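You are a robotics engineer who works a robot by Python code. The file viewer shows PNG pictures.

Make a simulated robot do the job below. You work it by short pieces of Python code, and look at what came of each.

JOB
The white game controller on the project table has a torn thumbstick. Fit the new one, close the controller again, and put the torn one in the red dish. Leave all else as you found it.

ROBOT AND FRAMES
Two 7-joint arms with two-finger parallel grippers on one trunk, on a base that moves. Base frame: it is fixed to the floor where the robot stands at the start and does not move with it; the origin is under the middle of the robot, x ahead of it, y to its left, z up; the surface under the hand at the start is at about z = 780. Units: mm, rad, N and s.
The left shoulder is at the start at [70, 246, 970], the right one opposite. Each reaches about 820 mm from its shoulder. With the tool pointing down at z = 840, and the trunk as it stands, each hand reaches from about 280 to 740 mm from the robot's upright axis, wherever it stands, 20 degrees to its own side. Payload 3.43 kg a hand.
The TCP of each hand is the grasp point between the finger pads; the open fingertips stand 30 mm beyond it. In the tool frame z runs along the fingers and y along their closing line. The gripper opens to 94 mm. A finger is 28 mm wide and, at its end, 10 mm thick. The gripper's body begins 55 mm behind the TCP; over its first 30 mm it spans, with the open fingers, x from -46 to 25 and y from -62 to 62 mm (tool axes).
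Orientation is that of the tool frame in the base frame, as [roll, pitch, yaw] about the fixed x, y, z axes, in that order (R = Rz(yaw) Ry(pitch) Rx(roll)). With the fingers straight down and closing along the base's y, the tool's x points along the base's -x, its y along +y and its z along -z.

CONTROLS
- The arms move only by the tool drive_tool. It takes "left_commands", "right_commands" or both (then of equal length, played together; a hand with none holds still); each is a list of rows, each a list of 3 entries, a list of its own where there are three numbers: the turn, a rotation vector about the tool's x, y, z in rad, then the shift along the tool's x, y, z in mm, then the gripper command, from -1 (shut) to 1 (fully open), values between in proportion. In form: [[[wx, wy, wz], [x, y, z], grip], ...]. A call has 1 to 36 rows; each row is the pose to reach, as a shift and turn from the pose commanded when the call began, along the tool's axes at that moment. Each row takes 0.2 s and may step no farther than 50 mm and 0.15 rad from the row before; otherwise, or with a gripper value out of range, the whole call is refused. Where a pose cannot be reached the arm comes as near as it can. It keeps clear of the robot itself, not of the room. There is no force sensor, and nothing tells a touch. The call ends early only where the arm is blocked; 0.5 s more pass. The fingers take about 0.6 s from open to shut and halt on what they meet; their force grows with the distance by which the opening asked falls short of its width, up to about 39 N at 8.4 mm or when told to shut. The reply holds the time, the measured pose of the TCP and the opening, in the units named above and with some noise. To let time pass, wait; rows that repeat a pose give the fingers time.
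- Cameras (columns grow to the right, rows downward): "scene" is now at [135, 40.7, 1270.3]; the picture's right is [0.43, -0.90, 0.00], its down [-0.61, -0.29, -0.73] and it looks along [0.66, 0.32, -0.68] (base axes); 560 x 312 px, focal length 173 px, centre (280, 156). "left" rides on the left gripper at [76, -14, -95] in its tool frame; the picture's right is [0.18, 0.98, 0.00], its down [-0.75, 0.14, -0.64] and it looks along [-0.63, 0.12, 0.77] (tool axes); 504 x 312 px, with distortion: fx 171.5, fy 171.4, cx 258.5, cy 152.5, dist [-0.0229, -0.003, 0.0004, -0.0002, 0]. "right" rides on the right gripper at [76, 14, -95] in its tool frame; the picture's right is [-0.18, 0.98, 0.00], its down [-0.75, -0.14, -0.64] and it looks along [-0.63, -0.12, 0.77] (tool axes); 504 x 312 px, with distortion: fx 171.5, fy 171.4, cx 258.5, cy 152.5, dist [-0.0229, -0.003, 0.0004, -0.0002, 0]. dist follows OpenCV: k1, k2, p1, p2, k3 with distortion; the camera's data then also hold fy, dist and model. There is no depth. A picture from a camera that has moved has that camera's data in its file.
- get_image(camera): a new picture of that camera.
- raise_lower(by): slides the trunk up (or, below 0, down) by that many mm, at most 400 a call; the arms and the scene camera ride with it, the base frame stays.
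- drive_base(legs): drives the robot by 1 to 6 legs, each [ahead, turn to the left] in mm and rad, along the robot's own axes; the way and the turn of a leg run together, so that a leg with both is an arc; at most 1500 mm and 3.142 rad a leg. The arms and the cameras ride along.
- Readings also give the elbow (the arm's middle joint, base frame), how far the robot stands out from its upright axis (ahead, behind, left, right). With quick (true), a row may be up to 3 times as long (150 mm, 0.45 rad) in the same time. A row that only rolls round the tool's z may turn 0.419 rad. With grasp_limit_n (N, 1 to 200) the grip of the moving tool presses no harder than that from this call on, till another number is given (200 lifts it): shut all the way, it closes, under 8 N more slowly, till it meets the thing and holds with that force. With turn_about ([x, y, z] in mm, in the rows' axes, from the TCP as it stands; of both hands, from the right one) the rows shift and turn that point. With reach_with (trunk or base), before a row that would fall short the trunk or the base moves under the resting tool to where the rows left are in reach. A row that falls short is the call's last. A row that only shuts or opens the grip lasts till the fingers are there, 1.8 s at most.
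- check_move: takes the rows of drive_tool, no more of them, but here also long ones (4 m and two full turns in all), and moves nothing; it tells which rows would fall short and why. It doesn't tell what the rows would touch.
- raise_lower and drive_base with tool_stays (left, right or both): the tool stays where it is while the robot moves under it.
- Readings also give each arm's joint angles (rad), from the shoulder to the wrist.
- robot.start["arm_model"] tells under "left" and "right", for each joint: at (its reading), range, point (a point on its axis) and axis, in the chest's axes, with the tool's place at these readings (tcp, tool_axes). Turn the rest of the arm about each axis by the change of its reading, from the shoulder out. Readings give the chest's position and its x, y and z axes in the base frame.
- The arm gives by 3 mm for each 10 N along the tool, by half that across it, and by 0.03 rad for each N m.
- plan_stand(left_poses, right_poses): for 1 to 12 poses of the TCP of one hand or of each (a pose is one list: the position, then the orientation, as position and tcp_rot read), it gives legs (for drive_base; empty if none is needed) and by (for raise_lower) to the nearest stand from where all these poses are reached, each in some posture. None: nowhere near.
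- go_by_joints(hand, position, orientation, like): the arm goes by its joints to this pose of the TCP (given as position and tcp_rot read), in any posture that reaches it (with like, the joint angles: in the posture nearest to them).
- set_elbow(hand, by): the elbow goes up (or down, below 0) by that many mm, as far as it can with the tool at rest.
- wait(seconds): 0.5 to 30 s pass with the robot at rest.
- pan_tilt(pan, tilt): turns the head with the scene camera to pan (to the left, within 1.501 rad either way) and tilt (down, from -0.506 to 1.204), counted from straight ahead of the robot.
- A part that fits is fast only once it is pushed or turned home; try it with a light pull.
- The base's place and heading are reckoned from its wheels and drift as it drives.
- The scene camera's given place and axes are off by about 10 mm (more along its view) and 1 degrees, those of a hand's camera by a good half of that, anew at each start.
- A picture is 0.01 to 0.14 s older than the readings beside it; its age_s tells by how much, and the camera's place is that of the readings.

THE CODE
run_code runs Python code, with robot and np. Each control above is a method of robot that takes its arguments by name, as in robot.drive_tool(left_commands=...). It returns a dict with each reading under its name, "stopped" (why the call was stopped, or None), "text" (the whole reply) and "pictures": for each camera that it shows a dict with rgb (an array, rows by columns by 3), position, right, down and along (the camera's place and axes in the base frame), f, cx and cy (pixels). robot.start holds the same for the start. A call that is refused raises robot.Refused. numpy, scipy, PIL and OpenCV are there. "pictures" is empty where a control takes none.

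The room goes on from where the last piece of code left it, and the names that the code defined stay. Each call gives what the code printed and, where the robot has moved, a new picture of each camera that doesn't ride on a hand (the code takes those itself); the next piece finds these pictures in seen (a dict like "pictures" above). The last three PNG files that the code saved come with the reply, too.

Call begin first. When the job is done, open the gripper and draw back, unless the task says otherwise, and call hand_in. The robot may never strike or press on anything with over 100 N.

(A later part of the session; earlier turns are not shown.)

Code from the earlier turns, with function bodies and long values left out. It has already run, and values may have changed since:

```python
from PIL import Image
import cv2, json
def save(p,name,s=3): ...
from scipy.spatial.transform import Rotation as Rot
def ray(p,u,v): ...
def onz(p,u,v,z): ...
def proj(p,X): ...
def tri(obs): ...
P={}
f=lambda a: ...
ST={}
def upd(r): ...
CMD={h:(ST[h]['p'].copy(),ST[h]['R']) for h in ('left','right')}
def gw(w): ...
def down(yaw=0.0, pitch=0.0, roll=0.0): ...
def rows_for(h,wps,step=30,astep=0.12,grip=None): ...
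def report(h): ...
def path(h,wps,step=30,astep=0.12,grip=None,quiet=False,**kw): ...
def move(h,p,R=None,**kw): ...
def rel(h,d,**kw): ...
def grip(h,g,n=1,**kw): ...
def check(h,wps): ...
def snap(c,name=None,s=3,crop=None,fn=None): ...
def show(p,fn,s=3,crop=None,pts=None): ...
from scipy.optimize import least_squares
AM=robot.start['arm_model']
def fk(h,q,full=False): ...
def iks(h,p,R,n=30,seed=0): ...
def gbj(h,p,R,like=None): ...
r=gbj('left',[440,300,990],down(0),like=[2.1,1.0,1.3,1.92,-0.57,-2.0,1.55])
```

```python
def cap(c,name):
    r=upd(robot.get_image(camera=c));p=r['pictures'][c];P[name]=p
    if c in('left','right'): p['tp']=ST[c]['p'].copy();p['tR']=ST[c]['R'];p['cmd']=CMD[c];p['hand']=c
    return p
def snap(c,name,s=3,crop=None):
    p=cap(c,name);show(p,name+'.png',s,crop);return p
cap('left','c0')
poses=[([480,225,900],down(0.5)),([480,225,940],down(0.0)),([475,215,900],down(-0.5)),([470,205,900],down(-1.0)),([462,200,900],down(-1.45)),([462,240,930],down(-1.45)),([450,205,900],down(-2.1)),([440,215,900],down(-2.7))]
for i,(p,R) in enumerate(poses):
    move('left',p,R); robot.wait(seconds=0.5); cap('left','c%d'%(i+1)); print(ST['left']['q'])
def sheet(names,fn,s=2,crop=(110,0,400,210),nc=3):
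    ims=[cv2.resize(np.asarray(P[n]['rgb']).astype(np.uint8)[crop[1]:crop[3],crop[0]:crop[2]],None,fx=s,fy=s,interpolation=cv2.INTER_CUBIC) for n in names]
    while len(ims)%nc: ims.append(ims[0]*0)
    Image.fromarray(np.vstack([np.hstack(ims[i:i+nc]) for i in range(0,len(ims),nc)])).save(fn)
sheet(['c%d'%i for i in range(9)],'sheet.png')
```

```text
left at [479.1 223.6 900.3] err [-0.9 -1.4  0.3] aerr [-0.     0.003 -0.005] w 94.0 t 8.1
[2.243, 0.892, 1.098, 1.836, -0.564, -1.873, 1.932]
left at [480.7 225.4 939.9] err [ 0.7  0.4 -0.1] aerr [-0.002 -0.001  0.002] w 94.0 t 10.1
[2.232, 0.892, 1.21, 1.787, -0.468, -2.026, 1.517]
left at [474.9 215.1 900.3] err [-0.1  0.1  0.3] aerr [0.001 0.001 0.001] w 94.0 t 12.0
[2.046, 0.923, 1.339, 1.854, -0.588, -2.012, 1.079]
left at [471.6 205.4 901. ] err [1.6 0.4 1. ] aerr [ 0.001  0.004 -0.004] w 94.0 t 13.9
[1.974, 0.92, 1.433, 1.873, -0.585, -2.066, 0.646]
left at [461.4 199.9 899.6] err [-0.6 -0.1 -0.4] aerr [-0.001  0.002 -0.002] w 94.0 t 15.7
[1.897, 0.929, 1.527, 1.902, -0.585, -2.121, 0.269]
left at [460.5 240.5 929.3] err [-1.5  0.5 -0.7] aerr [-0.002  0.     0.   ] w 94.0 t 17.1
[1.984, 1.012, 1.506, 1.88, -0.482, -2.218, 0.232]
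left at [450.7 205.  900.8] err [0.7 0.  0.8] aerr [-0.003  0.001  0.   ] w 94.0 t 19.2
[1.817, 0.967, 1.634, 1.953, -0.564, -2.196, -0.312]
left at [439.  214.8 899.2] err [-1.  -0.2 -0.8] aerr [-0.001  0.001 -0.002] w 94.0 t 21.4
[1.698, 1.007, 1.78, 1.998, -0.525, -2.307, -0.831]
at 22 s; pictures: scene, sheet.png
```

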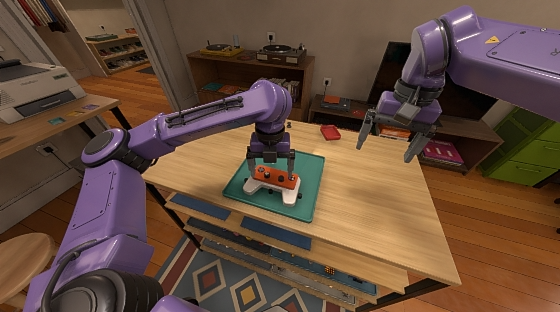

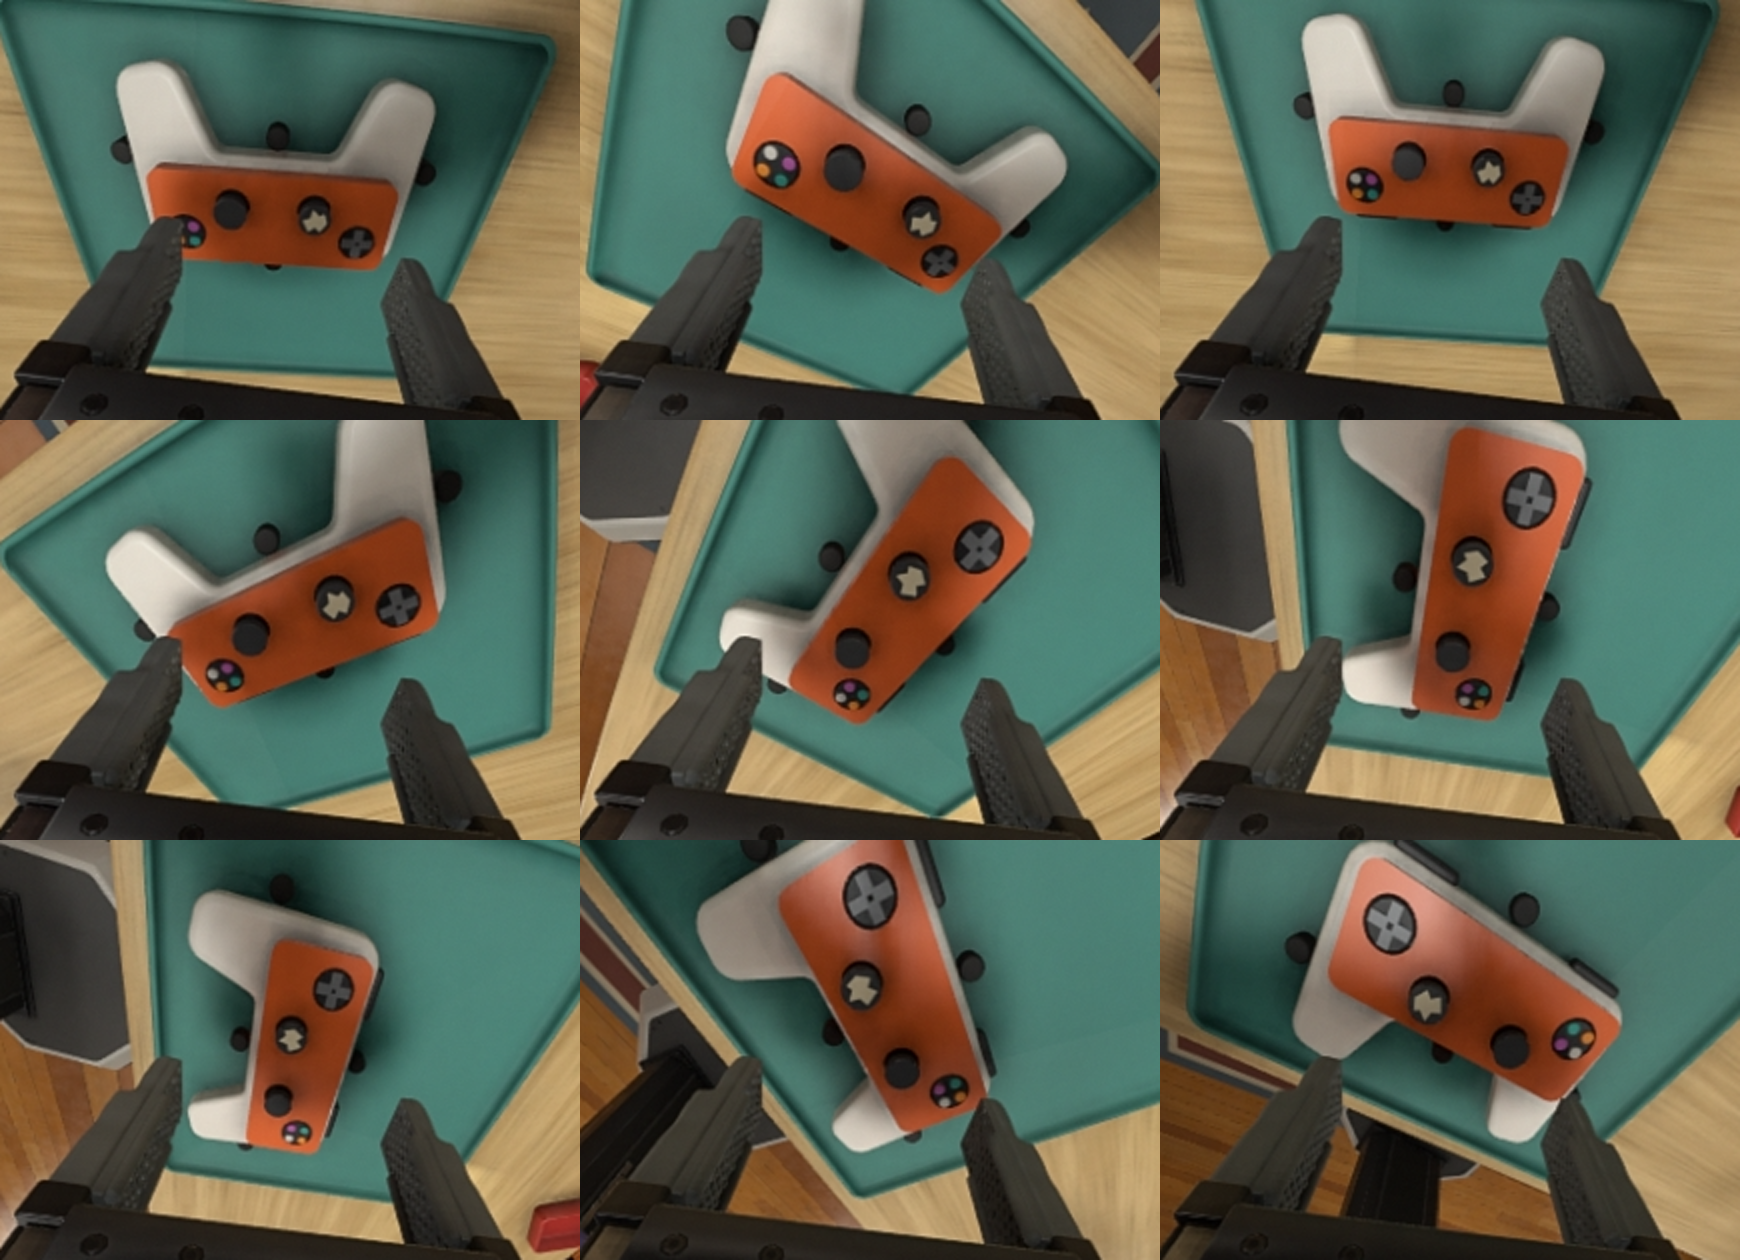

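```python
# rough clicks (sheet px) for: magenta, teal, star, dpad
clk={'c0':[(194,226),(195,241),(314,221),(356,244)],
'c1':[(789,162),(781,179),(922,223),(939,262)],
'c2':[(1371,180),(1372,191),(1488,172),(1526,199)],
'c3':[(227,668),(234,680),(337,604),(398,606)],
'c4':[(849,687),(863,692),(910,581),(979,548)],
'c5':[(1467,688),(1482,689),(1472,566),(1529,498)],
'c6':[(291,1127),(303,1129),(291,1037),(333,990)],
'c7':[(938,1090),(952,1083),(862,990),(870,897)],
'c8':[(1561,1044),(1573,1029),(1426,1003),(1389,925)]}
def centroid(p,u,v,rad,fn,thr=0.5):
    a=np.asarray(p['rgb']).astype(np.float32);S=4
    x0=int(u-rad-3);y0=max(0,int(v-rad-3));n=int(2*rad+7)
    b=cv2.resize(a[y0:y0+n,x0:x0+n],None,fx=S,fy=S,interpolation=cv2.INTER_CUBIC)
    yy,xx=np.mgrid[:b.shape[0],:b.shape[1]];xx=(xx+.5)/S-.5+x0;yy=(yy+.5)/S-.5+y0
    w=fn(b);m=np.hypot(xx-u,yy-v)<rad
    lo,hi=np.percentile(w[m],[10,97]);k=((w>lo+(hi-lo)*thr)&m).astype(np.uint8)
    nl,lab=cv2.connectedComponents(k)
    d=np.hypot(xx-u,yy-v)+1e3*(k==0);L=lab.ravel()[d.argmin()];k=lab==L
    return xx[k].mean(),yy[k].mean()
fns=[(4.5,lambda b:np.minimum(b[...,0],b[...,2])-b[...,1]),(4.5,lambda b:np.minimum(b[...,1],b[...,2])-b[...,0]),(10,lambda b:b[...,2]),(13,lambda b:b[...,2])]
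OBS={}
for i,n in enumerate(clk):
    OBS[n]=[]
    for (X,Y),(rad,fn) in zip(clk[n],fns):
        u=(X-580*(i%3)+.5)/2-.5+110;v=(Y-420*(i//3)+.5)/2-.5
        c=centroid(P[n],u,v,rad,fn);OBS[n].append(c)
        print(n,np.round((u,v),1),np.round(c,1),end=' | ')
    print()
for j in range(4): print(tri([(P[n],*OBS[n][j]) for n in OBS]))
for n in OBS:
    p=P[n];Rm=np.array([p['right'],p['down'],p['along']]).T
    print(p['tR'].inv().apply(p['position']-p['tp']).round(1),(p['tR'].inv()*Rot.from_matrix(Rm)).as_rotvec().round(4))
```

```text
c0 [206.8 112.8] [206.2 112.8] | c0 [207.2 120.2] [206.8 119.2] | c0 [266.8 110.2] [267.3 110.6] | c0 [287.8 121.8] [287.8 122. ] | 
c1 [214.2  80.8] [214.   81.3] | c1 [210.2  89.2] [210.1  89.2] | c1 [280.8 111.2] [281.3 111.8] | c1 [289.2 130.8] [289.5 131.1] | 
c2 [215.2  89.8] [215.2  89.4] | c2 [215.8  95.2] [215.6  96.1] | c2 [273.8  85.8] [274.3  86.1] | c2 [292.8  99.2] [293.3  99.1] | 
c3 [223.2 123.8] [223.1 123.6] | c3 [226.8 129.8] [226.9 129.8] | c3 [278.2  91.8] [278.   91.8] | c3 [308.8  92.8] [309.  93.] | 
c4 [244.2 133.2] [244.3 133.1] | c4 [251.2 135.8] [250.2 136.2] | c4 [274.8  80.2] [275.2  80.2] | c4 [309.2  63.8] [309.5  63.8] | 
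c5 [263.2 133.8] [263.5 133.8] | c5 [270.8 134.2] [270.6 135.1] | c5 [265.8  72.8] [266.4  72.4] | c5 [294.2  38.8] [294.8  39.1] | 
c6 [255.2 143.2] [255.4 143.8] | c6 [261.2 144.2] [260.7 144.6] | c6 [255.2  98.2] [255.4  99.4] | c6 [276.2  74.8] [276.5  74.8] | 
c7 [288.8 124.8] [289.3 124.5] | c7 [295.8 121.2] [296.9 121.4] | c7 [250.8  74.8] [250.2  74.3] | c7 [254.8  28.2] [254.4  28.1] | 
c8 [310.2 101.8] [310.1 101.6] | c8 [316.2  94.2] [316.3  94. ] | c8 [242.8  81.2] [243.1  81.8] | c8 [224.2  42.2] [224.4  42.1] | 
(array([477.57285657, 176.72957328, 839.87543803]), [1.5, 3.9, 4.4, 1.5, 1.6, 1.4, 2.5, 3.4, 3.4])
(array([485.7534277 , 177.25588789, 839.22866998]), [1.5, 4.2, 4.3, 1.8, 1.9, 1.3, 3.0, 3.3, 3.2])
(array([458.69281579, 239.87754086, 849.72763142]), [1.4, 4.0, 4.0, 1.9, 1.8, 1.3, 3.4, 3.2, 3.3])
(array([472.68979996, 267.19474838, 839.29954835]), [1.5, 4.2, 3.8, 1.9, 1.8, 1.3, 3.7, 3.4, 3.1])
[ 75.3 -14.2 -96.4] [-0.5812 -0.4822  1.3258]
[ 76.  -13.4 -97. ] [-0.5796 -0.4828  1.3267]
[ 76.7 -15.7 -95.7] [-0.5795 -0.4791  1.324 ]
[ 75.1 -13.9 -96.8] [-0.5808 -0.4809  1.3235]
[ 77.  -16.1 -94.7] [-0.5822 -0.4806  1.3225]
[ 76.7 -12.8 -96.2] [-0.5802 -0.4761  1.3222]
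[ 74.9 -14.3 -96.1] [-0.5784 -0.4784  1.3242]
[ 74.9 -15.  -94.6] [-0.5821 -0.4802  1.3254]
[ 76.5 -13.6 -96.6] [-0.5809 -0.4818  1.3244]
at 22 s; pictures: none, as the robot has not moved
```

```python
def camRt(p): return np.array(p['position'],float),Rot.from_matrix(np.array([p['right'],p['down'],p['along']]).T)
for n in OBS:
    p=P[n];c,Rc=camRt(p)
    print(n,p['cmd'][1].inv().apply(c-p['cmd'][0]).round(1),(p['cmd'][1].inv()*Rc).as_rotvec().round(4),(p['tp']-p['cmd'][0]).round(1))
for i in range(6):
    p=cap('left','tmp');print(p['position'],p['along'],p['tp'])
def corr(p,x):
    c,Rc=camRt(p);q=dict(p);q['position']=c+Rc.apply(x[:3]);M=(Rc*Rot.from_rotvec(x[3:6])).as_matrix()
    q['right'],q['down'],q['along']=M.T;return q
X0=np.array([tri([(P[n],*OBS[n][j]) for n in OBS])[0] for j in range(4)])
def res(x):
    X=x[6:].reshape(-1,3)
    return np.r_[np.concatenate([(proj(corr(P[n],x),X)-np.array(OBS[n])).ravel() for n in OBS])/0.4,x[:3]/5,x[3:6]/0.01]
s=least_squares(res,np.r_[np.zeros(6),X0.ravel()])
print(s.x[:6].round(4),s.x[6:].reshape(-1,3).round(1),np.std(s.fun[:-6])*.4)
print(np.sqrt(np.diag(np.linalg.inv(s.jac.T@s.jac))).round(4))
print((s.fun[:-6]*.4).reshape(9,8).round(1))
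```

```text
c0 [ 76.6 -14.7 -95.1] [-0.5823 -0.4818  1.3278] [-1.3 -0.5 -1.3]
c1 [ 77.3 -14.  -97.5] [-0.5779 -0.4812  1.333 ] [-0.9 -1.4  0.3]
c2 [ 76.1 -15.3 -95.5] [-0.5792 -0.4804  1.3218] [ 0.7  0.4 -0.1]
c3 [ 75.1 -14.  -97.2] [-0.5809 -0.4793  1.3226] [-0.1  0.1  0.3]
c4 [ 76.3 -14.  -96. ] [-0.5774 -0.481   1.3259] [1.6 0.4 1. ]
c5 [ 76.8 -13.  -95.8] [-0.5785 -0.4791  1.3226] [-0.6 -0.1 -0.4]
c6 [ 75.7 -15.7 -95.3] [-0.5794 -0.4803  1.3232] [-1.5  0.5 -0.7]
c7 [ 75.5 -14.5 -95.2] [-0.5848 -0.4821  1.3245] [0.7 0.  0.8]
c8 [ 75.7 -13.8 -95.7] [-0.5818 -0.4828  1.3259] [-1.  -0.2 -0.8]
[502.5 259.8 995.7] [-0.5212 -0.3772 -0.7655] [439.  214.8 899.2]
[502.5 259.8 995.7] [-0.5212 -0.3772 -0.7655] [439.  214.8 899.2]
[502.5 259.8 995.7] [-0.5212 -0.3772 -0.7655] [439.  214.8 899.2]
[502.5 259.8 995.7] [-0.5212 -0.3772 -0.7655] [439.  214.8 899.2]
[502.5 259.8 995.7] [-0.5212 -0.3772 -0.7655] [439.  214.8 899.2]
[502.5 259.8 995.7] [-0.5212 -0.3772 -0.7655] [439.  214.8 899.2]
[ 5.0220e-01 -4.0344e+00 -6.7956e+00 -6.2000e-03  1.5700e-02 -1.8000e-03] [[481.3 174.1 826.9]
 [490.3 174.8 826.2]
 [459.6 243.2 837.8]
 [474.5 273.3 827. ]] 0.47059178175971045
[7.3580e-01 3.2341e+00 3.8260e+00 3.9000e-03 4.1000e-03 5.3000e-03
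 3.9660e-01 4.3480e-01 5.2081e+00 4.3650e-01 4.4720e-01 5.2136e+00
 1.8950e-01 2.0160e-01 5.1510e+00 3.2520e-01 4.2370e-01 5.1878e+00]
[[-0.3  0.  -0.2  0.1  0.  -0.2  0.  -0.4]
 [-0.   0.1  0.  -0.4  0.  -0.3  0.1 -0.3]
 [ 0.3 -0.1  0.2  0.   0.7 -0.3  0.7  0.1]
 [-0.2 -0.3 -0.2 -0.6  0.  -0.6 -0.1 -0.6]
 [ 0.2  0.4  0.3  0.9  0.5  0.5  0.2  0.6]
 [-0.6  0.4 -0.5  0.3 -0.5  0.7 -0.9  0.9]
 [-0.1  0.1  0.6  0.1  0.1  0.4 -0.   0.5]
 [ 0.6 -0.3  0.6 -0.3  0.9 -0.4  1.  -0.9]
 [-0.6 -0.3 -0.9 -0.1 -0.6  0.1 -1.1  0. ]]
at 22 s; pictures: none, as the robot has not moved
```

```python
move('left',[460,215,920],down(-1.45))
poses=[([462,215,905],down(-1.45,0.55)),([462,235,915],down(-1.45,-0.45)),([462,225,925],down(-1.45,0,0.4)),([462,225,925],down(-1.45,0,-0.35)),([475,225,905],down(0,0.6)),([440,225,915],down(0,-0.4))]
for i,(p,R) in enumerate(poses):
    rows,end=rows_for('left',[(p,R)],100,0.4)
    t=robot.check_move(left_commands=rows)['text']
    if 'short' in t: print(i,t);continue
    move('left',p,R); robot.wait(seconds=0.5); cap('left','d%d'%i); print(ST['left']['q'])
DN=[n for n in P if n[0]=='d']
sheet(DN,'sheet.png')
```

```text
left at [458.6 216.1 920.6] err [-1.4  1.1  0.6] aerr [-0.004  0.001 -0.003] w 94.0 t 24.6
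left at [462.5 216.2 907.1] err [0.5 1.2 2.1] aerr [-0.002 -0.003 -0.004] w 94.0 t 26.0
[1.695, 1.246, 1.703, 1.965, -0.59, -1.632, -0.227]
left at [463.5 236.5 916.8] err [1.5 1.5 1.8] aerr [ 0.003 -0.003 -0.003] w 94.0 t 29.1
[2.136, 0.745, 1.229, 1.84, -0.377, -2.506, 0.518]
left at [461.9 225.6 925.3] err [-0.1  0.6  0.3] aerr [ 0.002 -0.001 -0.002] w 94.0 t 31.1
[1.901, 1.121, 1.618, 2.182, -0.977, -1.976, 0.248]
left at [461.9 225.2 925. ] err [-0.1  0.2  0. ] aerr [ 0.003  0.001 -0.002] w 94.0 t 33.6
[2.033, 0.833, 1.33, 1.616, -0.063, -2.409, 0.281]
left at [474.1 223.8 905.4] err [-0.9 -1.2  0.4] aerr [-0.001 -0.     0.001] w 94.0 t 37.4
[2.066, 1.208, 1.361, 2.3, -1.318, -1.634, 1.613]
left at [440.1 224.2 915.7] err [ 0.1 -0.8  0.7] aerr [-0.001 -0.001 -0.003] w 94.0 t 40.3
[2.178, 0.819, 1.124, 1.693, -0.042, -2.307, 1.651]
at 41 s; pictures: scene, sheet.png
```

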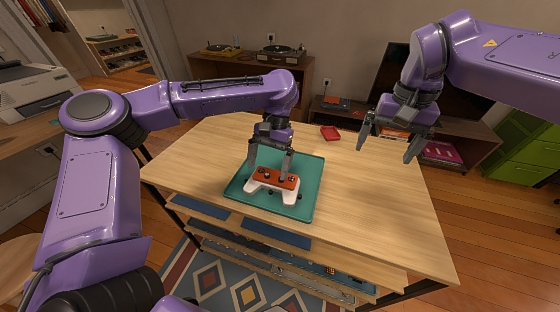

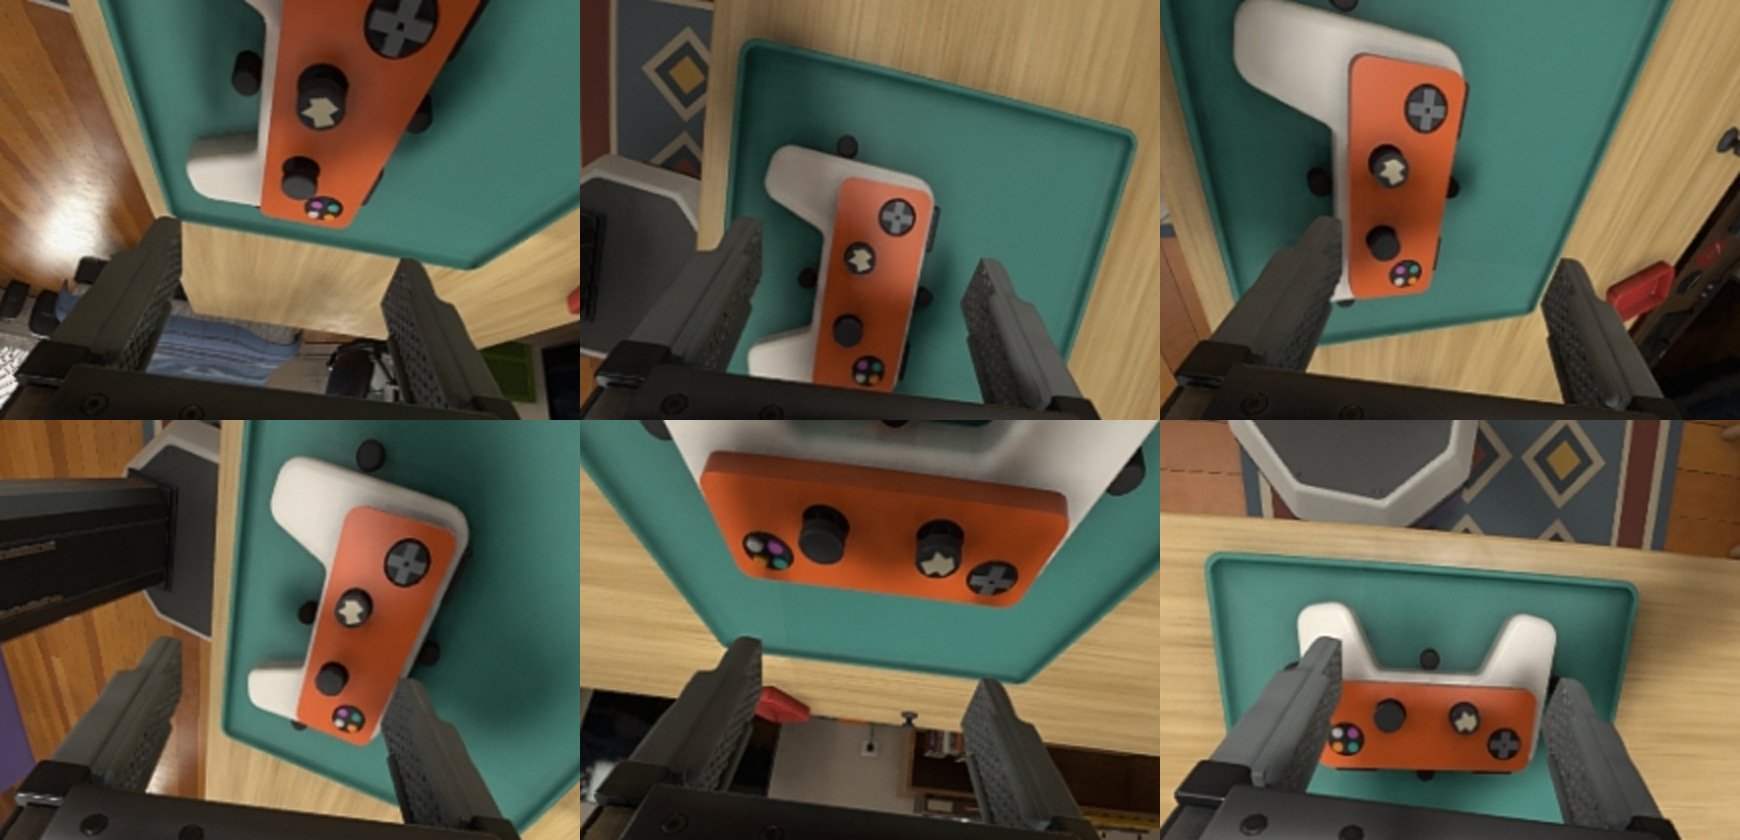

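```python
clk2={'d0':[(318,205),(333,206),(319,111),(401,27)],
'd1':[(863,365),(876,367),(860,259),(897,217)],
'd2':[(1400,269),(1414,267),(1392,171),(1426,108)],
'd3':[(343,712),(355,716),(352,610),(407,562)],
'd4':[(776,548),(779,563),(937,564),(992,579)],
'd5':[(1352,733),(1353,746),(1466,721),(1504,745)]}
for i,n in enumerate(clk2):
    OBS[n]=[]
    for (X,Y),(rad,fn) in zip(clk2[n],fns):
        u=(X-580*(i%3)+.5)/2-.5+110;v=(Y-420*(i//3)+.5)/2-.5
        if n=='d0' and rad>9: rad*=1.4
        c=centroid(P[n],u,v,rad,fn);OBS[n].append(c)
        print(n,np.round((u,v),1),np.round(c,1),end=' | ')
    print()
MT0=np.array([76,-14.3,-95.7]);MR0=Rot.from_rotvec([-0.5805,-0.4805,1.3245])
def mk(p,tp,tR,m):
    q=dict(p);q['position']=tp+tR.apply(MT0+m[:3]);M=(tR*MR0*Rot.from_rotvec(m[3:6])).as_matrix();q['right'],q['down'],q['along']=M.T;return q
def toolpose(p,wc=1.,wr=1.,wk=1.):
    c,Rc=camRt(p);R1=Rc*MR0.inv();p1=c-R1.apply(MT0)
    W=np.array([wc,wr,wk]);W=W/W.sum();Rk=p['cmd'][1]
    rv=W[0]*(R1*Rk.inv()).as_rotvec()+W[1]*(p['tR']*Rk.inv()).as_rotvec()
    return W[0]*p1+W[1]*p['tp']+W[2]*p['cmd'][0],Rot.from_rotvec(rv)*Rk
for W in [(1,0,0),(0,1,0),(0,0,1),(1,1,1),(1,1,0),(1,0,1)]:
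    TP={n:toolpose(P[n],*W) for n in OBS}
    def res(x):
        X=x[6:].reshape(-1,3)
        return np.r_[np.concatenate([(proj(mk(P[n],*TP[n],x),X)-np.array(OBS[n])).ravel() for n in OBS])/0.5,x[:3]/5,x[3:6]/0.01]
    s=least_squares(res,np.r_[np.zeros(6),X0.ravel()],loss='soft_l1')
    print(W,s.x[:3].round(1),s.x[3:6].round(4),s.x[6:].reshape(-1,3).round(1).tolist(),np.std(s.fun[:-6])*.5)
show(P['d4'],'d4.png',7,(160,0,370,110))
show(P['d0'],'d0.png',8,(190,0,370,130))
```

```text
d0 [268.8 102.2] [268.  101.8] | d0 [276.2 102.8] [275.4 102.9] | d0 [269.2  55.2] [270.1  55.5] | d0 [310.2  13.2] [309.7  12.8] | 
d1 [251.2 182.2] [251.  182.2] | d1 [257.8 183.2] [257. 183.] | d1 [249.8 129.2] [250.3 129.5] | d1 [268.2 108.2] [268.4 108.2] | 
d2 [229.8 134.2] [229.8 134.6] | d2 [236.8 133.2] [235.7 133.9] | d2 [225.8  85.2] [226.2  85. ] | d2 [242.8  53.8] [243.   54.4] | 
d3 [281.2 145.8] [281.1 145.9] | d3 [287.2 147.8] [287. 148.] | d3 [285.8  94.8] [285.3  95.3] | d3 [313.2  70.8] [312.4  71.4] | 
d4 [207.8  63.8] [207.3  63.4] | d4 [209.2  71.2] [209.3  70.3] | d4 [288.2  71.8] [288.8  72.1] | d4 [315.8  79.2] [314.9  80.3] | 
d5 [205.8 156.2] [205.9 156.1] | d5 [206.2 162.8] [205.8 162.6] | d5 [262.8 150.2] [262.7 150.6] | d5 [281.8 162.2] [281.8 162. ] | 
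(1, 0, 0) [ 6.1 -1.  -5.2] [-0.0003  0.0171 -0.003 ] [[481.4, 174.0, 829.3], [490.3, 174.7, 828.7], [459.6, 242.8, 840.4], [474.4, 272.8, 829.7]] 0.46673363208825225
(0, 1, 0) [ 9.5  0.1 -8.3] [-0.0018  0.0086 -0.0026] [[482.2, 171.9, 824.8], [491.6, 172.7, 824.2], [459.8, 243.8, 836.0], [475.4, 275.0, 824.5]] 0.5965470036660181
(0, 0, 1) [ 6.9  2.5 -5.7] [ 0.0053  0.0015 -0.0061] [[481.5, 174.0, 826.8], [490.5, 174.7, 826.1], [459.8, 243.7, 838.0], [474.9, 273.9, 826.6]] 0.4796928972199134
(1, 1, 1) [ 7.5  0.7 -6.2] [ 0.0002  0.008  -0.0034] [[481.6, 173.3, 827.1], [490.7, 174.0, 826.5], [459.8, 243.4, 838.2], [475.0, 273.8, 827.0]] 0.29967363308964506
(1, 1, 0) [ 7.6 -0.2 -6.4] [-0.0013  0.0117 -0.0025] [[481.6, 173.1, 827.3], [490.8, 173.9, 826.7], [459.7, 243.3, 838.4], [474.9, 273.8, 827.3]] 0.37980083894504313
(1, 0, 1) [ 6.5  0.7 -5.5] [ 0.0023  0.0092 -0.0043] [[481.5, 174.0, 828.0], [490.4, 174.7, 827.4], [459.7, 243.2, 839.2], [474.7, 273.3, 828.1]] 0.3387326457689201
at 41 s; pictures: d4.png, d0.png
```

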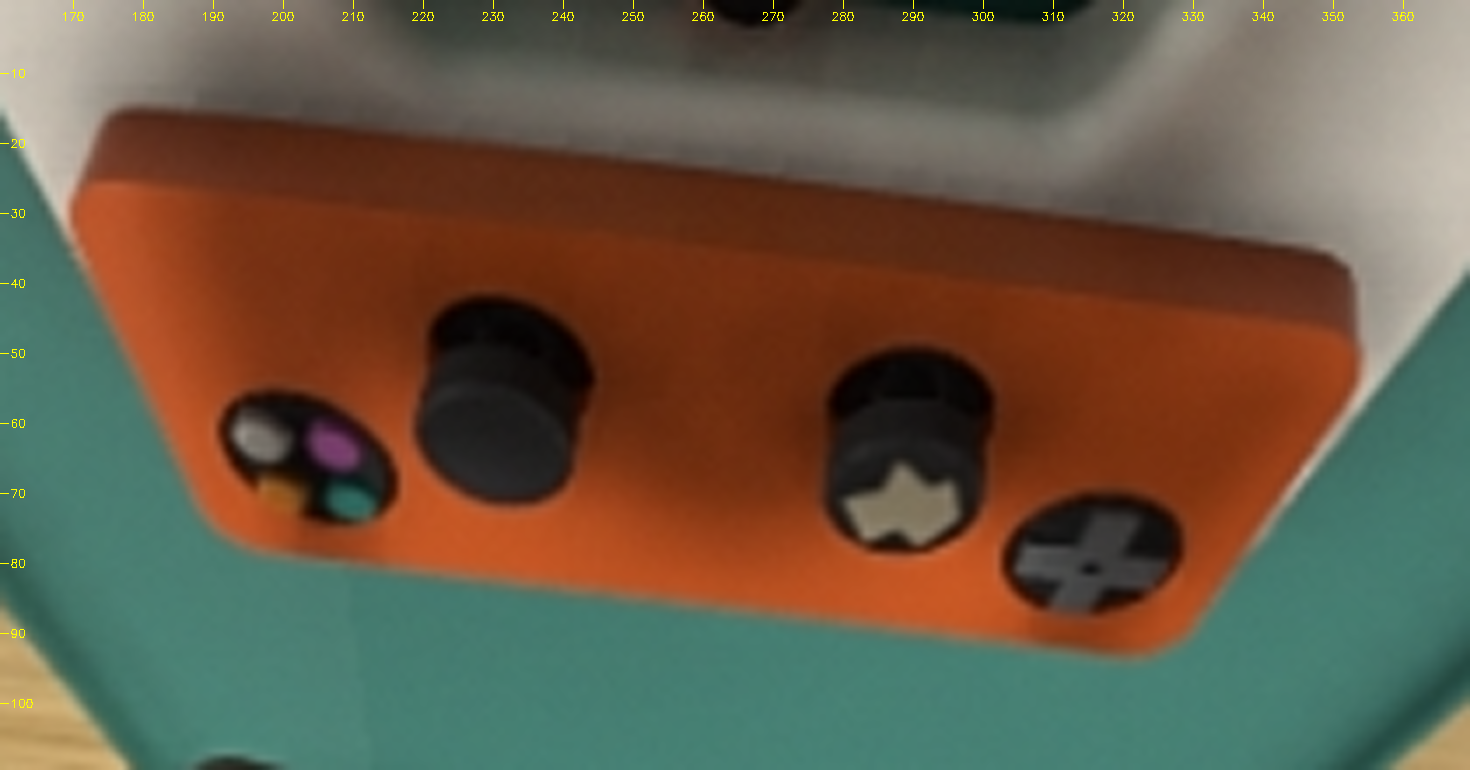

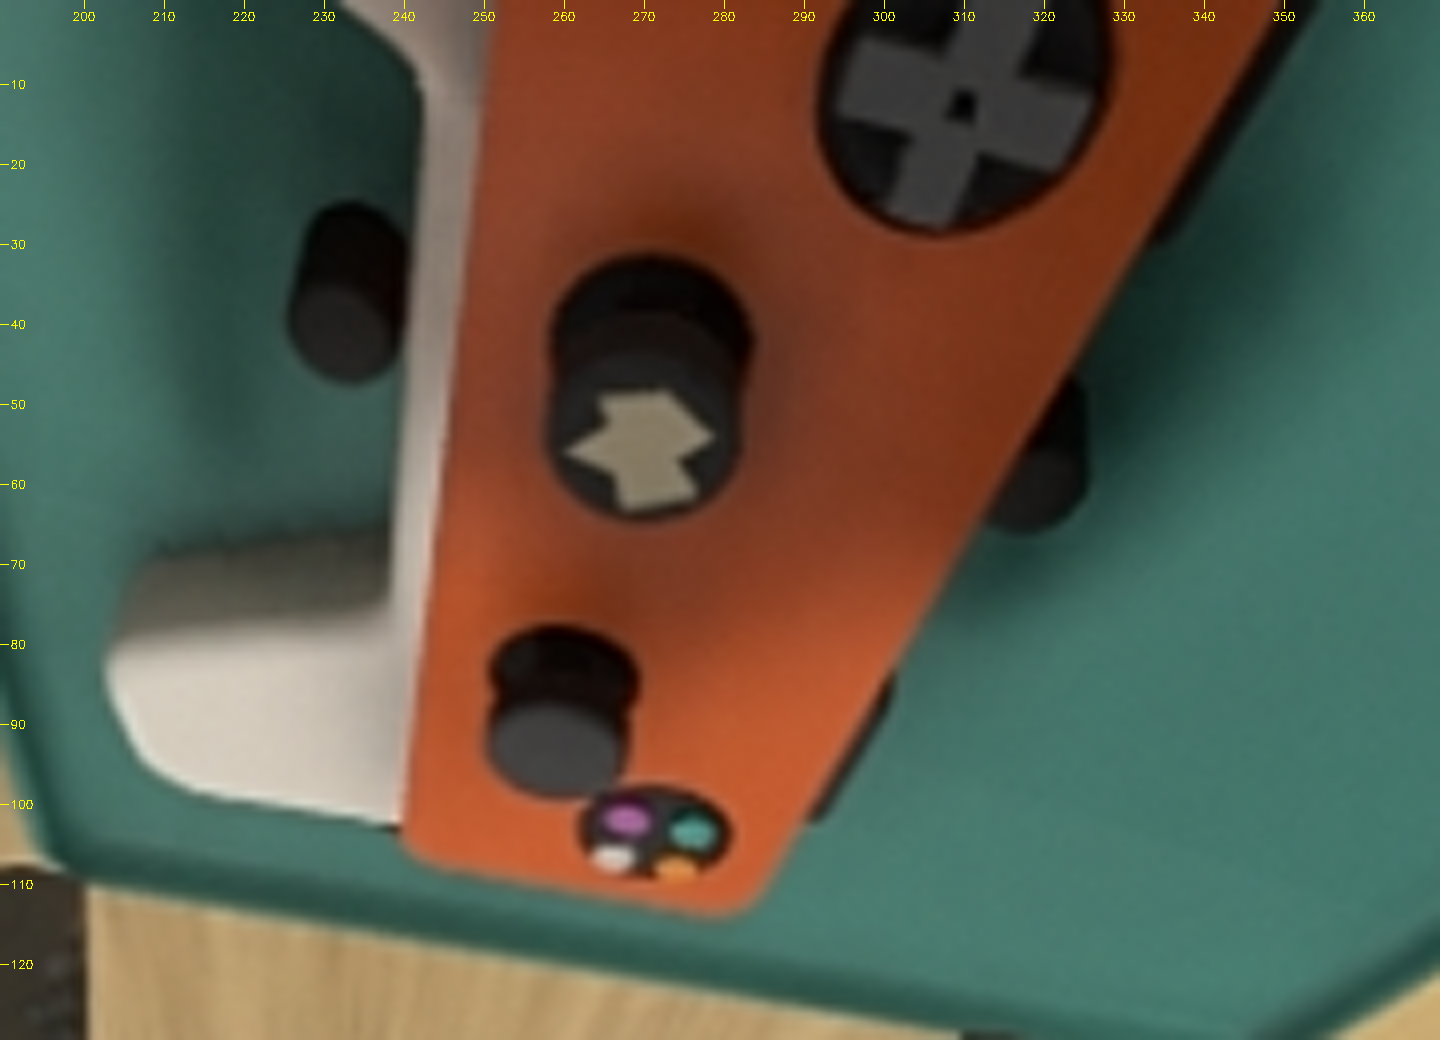

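```python
TP={n:toolpose(P[n]) for n in OBS}
s=least_squares(res,np.r_[np.zeros(6),X0.ravel()],loss='soft_l1');ML=s.x[:6].copy();FX=s.x[6:].reshape(-1,3).copy()
print(np.sqrt(np.diag(np.linalg.inv(s.jac.T@s.jac))).round(3))
def C(n):
    p=P[n] if isinstance(n,str) else n
    return mk(p,*toolpose(p),ML)
def refine(n,obs,X):
    p=P[n];tp,tR=toolpose(p)
    def r(x): return np.r_[(proj(mk(p,tp+x[:3],Rot.from_rotvec(x[3:])*tR,ML),X)-np.array(obs)).ravel()/0.25,x[:3]/0.6,x[3:]/0.002]
    x=least_squares(r,np.zeros(6)).x
    return mk(p,tp+x[:3],Rot.from_rotvec(x[3:])*tR,ML)
Q={n:refine(n,OBS[n],FX) for n in OBS}
def ortho(q,z,xr,yr,s=5,grid=10,lab=True):
    # picture: up=+x, left=+y
    xs=np.arange(xr[1],xr[0],-1/s);ys=np.arange(yr[1],yr[0],-1/s)
    YY,XX=np.meshgrid(ys,xs);uv=proj(q,np.stack([XX.ravel(),YY.ravel(),np.full(XX.size,z)],1)).reshape(*XX.shape,2).astype(np.float32)
    im=cv2.remap(np.asarray(q['rgb']).astype(np.uint8),uv[...,0],uv[...,1],cv2.INTER_CUBIC)
    if lab: im=gridon(im,xr,yr,s,grid)
    return im
def gridon(im,xr,yr,s,grid=10):
    im=np.ascontiguousarray(im)
    for x in range(int(np.ceil(xr[0]/grid))*grid,int(xr[1]),grid):
        Y=int(round((xr[1]-x)*s));cv2.putText(im,str(x),(2,Y+4),0,0.38,(255,255,0),1)
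        for y in range(int(np.ceil(yr[0]/grid))*grid,int(yr[1]),grid):
            X=int(round((yr[1]-y)*s));cv2.circle(im,(X,Y),1,(0,255,255),-1)
    for y in range(int(np.ceil(yr[0]/grid))*grid,int(yr[1]),grid):
        X=int(round((yr[1]-y)*s));cv2.putText(im,str(y),(X-11,12),0,0.38,(255,255,0),1)
    return im
xr=(420,520);yr=(135,310)
ims=[ortho(Q[n],826,xr,yr,4.5) for n in ['d4','c1','c8','c5','d1','d2']]
Image.fromarray(np.vstack([np.hstack(ims[i:i+2]) for i in (0,2,4)])).save('o.png')
q=Q['d5'];tp,tR=toolpose(P['d5']);q=C('d5')
pts=proj(q,tp+tR.apply([[x,y,z] for x in(-14,-7,0,7,14) for y in(-47,47) for z in (30,0)]))
show(q,'f.png',7,(150,90,350,200),pts)
```

```text
[0.796 0.677 1.016 0.004 0.003 0.003 0.33  0.436 0.772 0.372 0.439 0.775
 0.186 0.226 0.651 0.252 0.408 0.742]
at 41 s; pictures: o.png, f.png
```

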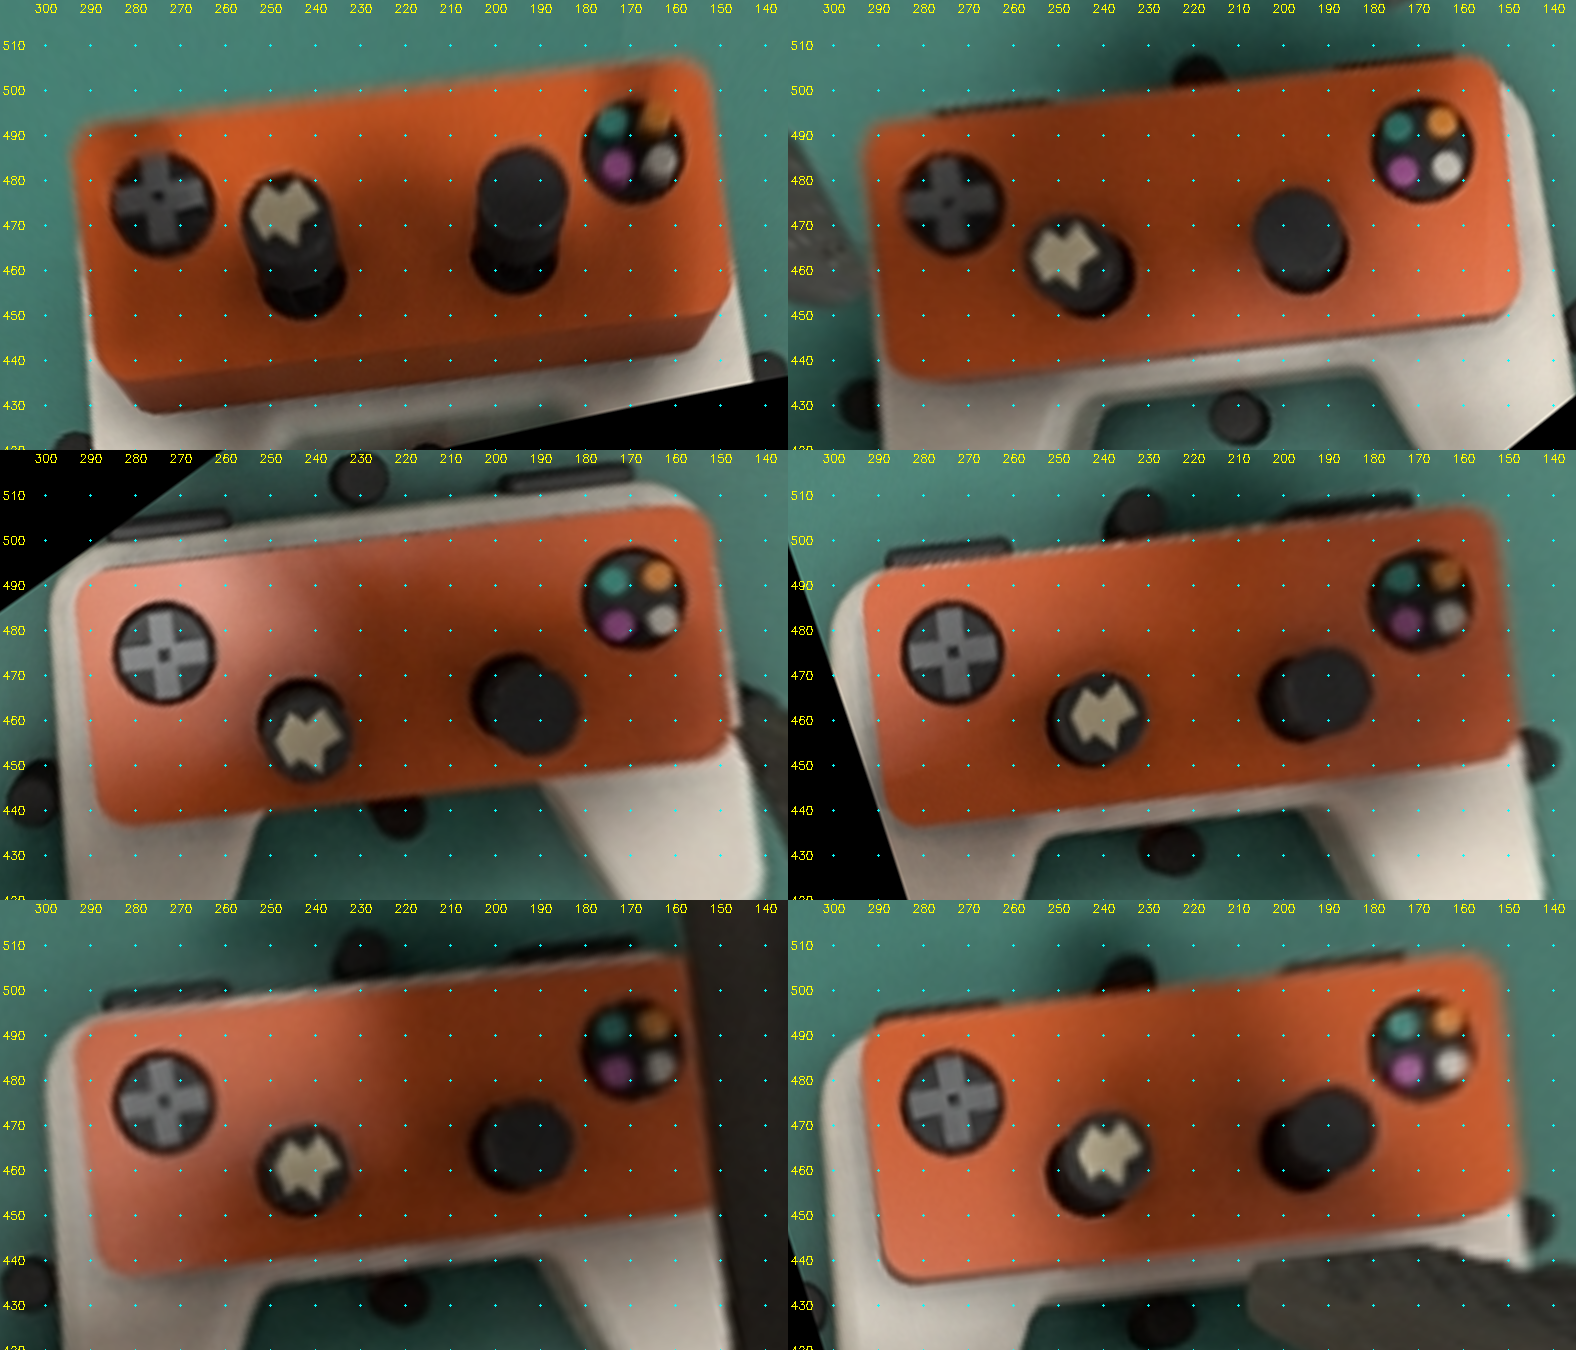

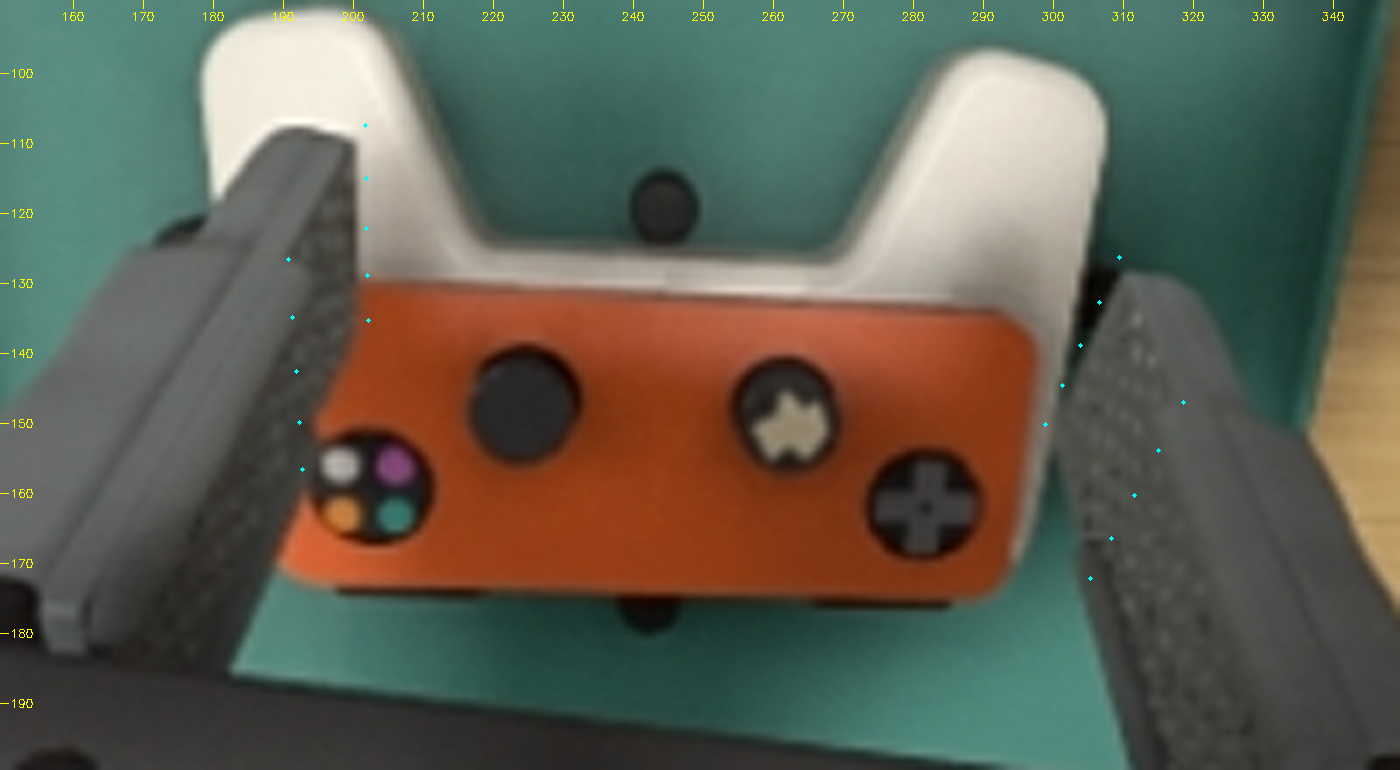

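```python
q=Q['d4']
def px(X,Y,s,x0,y0): return (X+.5)/s-.5+x0,(Y+.5)/s-.5+y0
a=onz(q,*px(740,240,7,160,0),826);o,d=ray(q,*px(740,167,7,160,0));n=np.array([np.cos(.113),np.sin(.113),0]);print(a,o+d*((a-o)@n)/(d@n))
print('new',tri([(C('d4'),(908-580+.5)/2-.5+110,(716-420+.5)/2-.5),(C('d2'),(1728-1160+.5)/2-.5+110,(141+.5)/2-.5),(P['right0'],f(1240),f(479))]))
print('dish',onz(C('d2'),(1640-1160)/2+110,290/2,795),onz(C('d4'),(783-580)/2+110,(703-420)/2,795))
for tgt in ([820,320,815],[850,120,830]):
  for pitch in (0,0.3,0.5,0.7,0.9,1.1):
    yaw=np.arctan2(tgt[1]-246,tgt[0]-70)
    o=iks('left',np.array(tgt,float),down(yaw,pitch),n=5)
    print(tgt,pitch,[(round(m,2),q.round(2)) for m,q,e in o[:1]])
print(robot.plan_stand(left_poses=[[820,320,820,np.pi,0,np.pi],[850,120,830,np.pi,0,np.pi]])['text'])
```

```text
[441.57665372 218.97271527 826.        ] [441.68529816 218.01535575 815.70485467]
new (array([814.06395171, 315.55891001, 784.60312975]), [0.4, 1.7, 2.1])
dish [838.99226634 127.77959371 795.        ] [812.67935416 138.53849584 795.        ]
[820, 320, 815] 0 []
[820, 320, 815] 0.3 []
[820, 320, 815] 0.5 []
[820, 320, 815] 0.7 []
[820, 320, 815] 0.9 [(np.float64(0.27), array([ 1.62,  0.46,  1.27,  0.71,  1.18,  0.69, -2.73]))]
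[820, 320, 815] 1.1 [(np.float64(0.62), array([ 1.44,  0.58,  1.59,  0.9 , -2.25, -0.63,  1.07]))]
[850, 120, 830] 0 []
[850, 120, 830] 0.3 []
[850, 120, 830] 0.5 []
[850, 120, 830] 0.7 []
[850, 120, 830] 0.9 []
[850, 120, 830] 1.1 [(np.float64(0.21), array([ 1.66, -0.05,  0.58,  0.39,  2.09,  0.29, -2.79]))]
legs: [[75.0, 0.0], [0.0, -1.047]]
by: 0.0
at 41 s; pictures: scene
```

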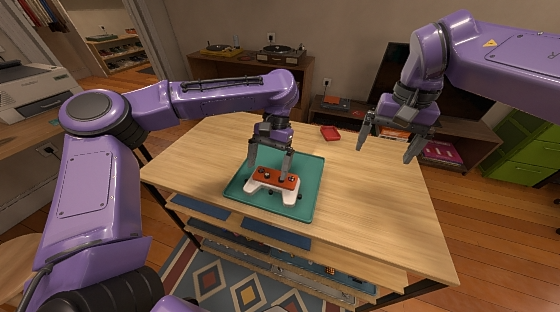

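```python
move('left',[330,330,980],down(0,-0.5))
snap('left','b0')
move('left',[330,150,980],down(0,-0.5))
snap('left','b1')
```

```text
left at [330.7 328.3 979. ] err [ 0.7 -1.7 -1. ] aerr [ 0.003 -0.004 -0.   ] w 94.0 t 42.5
left at [329.2 152.9 977.9] err [-0.8  2.9 -2.1] aerr [ 0.005  0.    -0.002] w 94.0 t 44.3
at 44 s; pictures: scene, b0.png, b1.png
```

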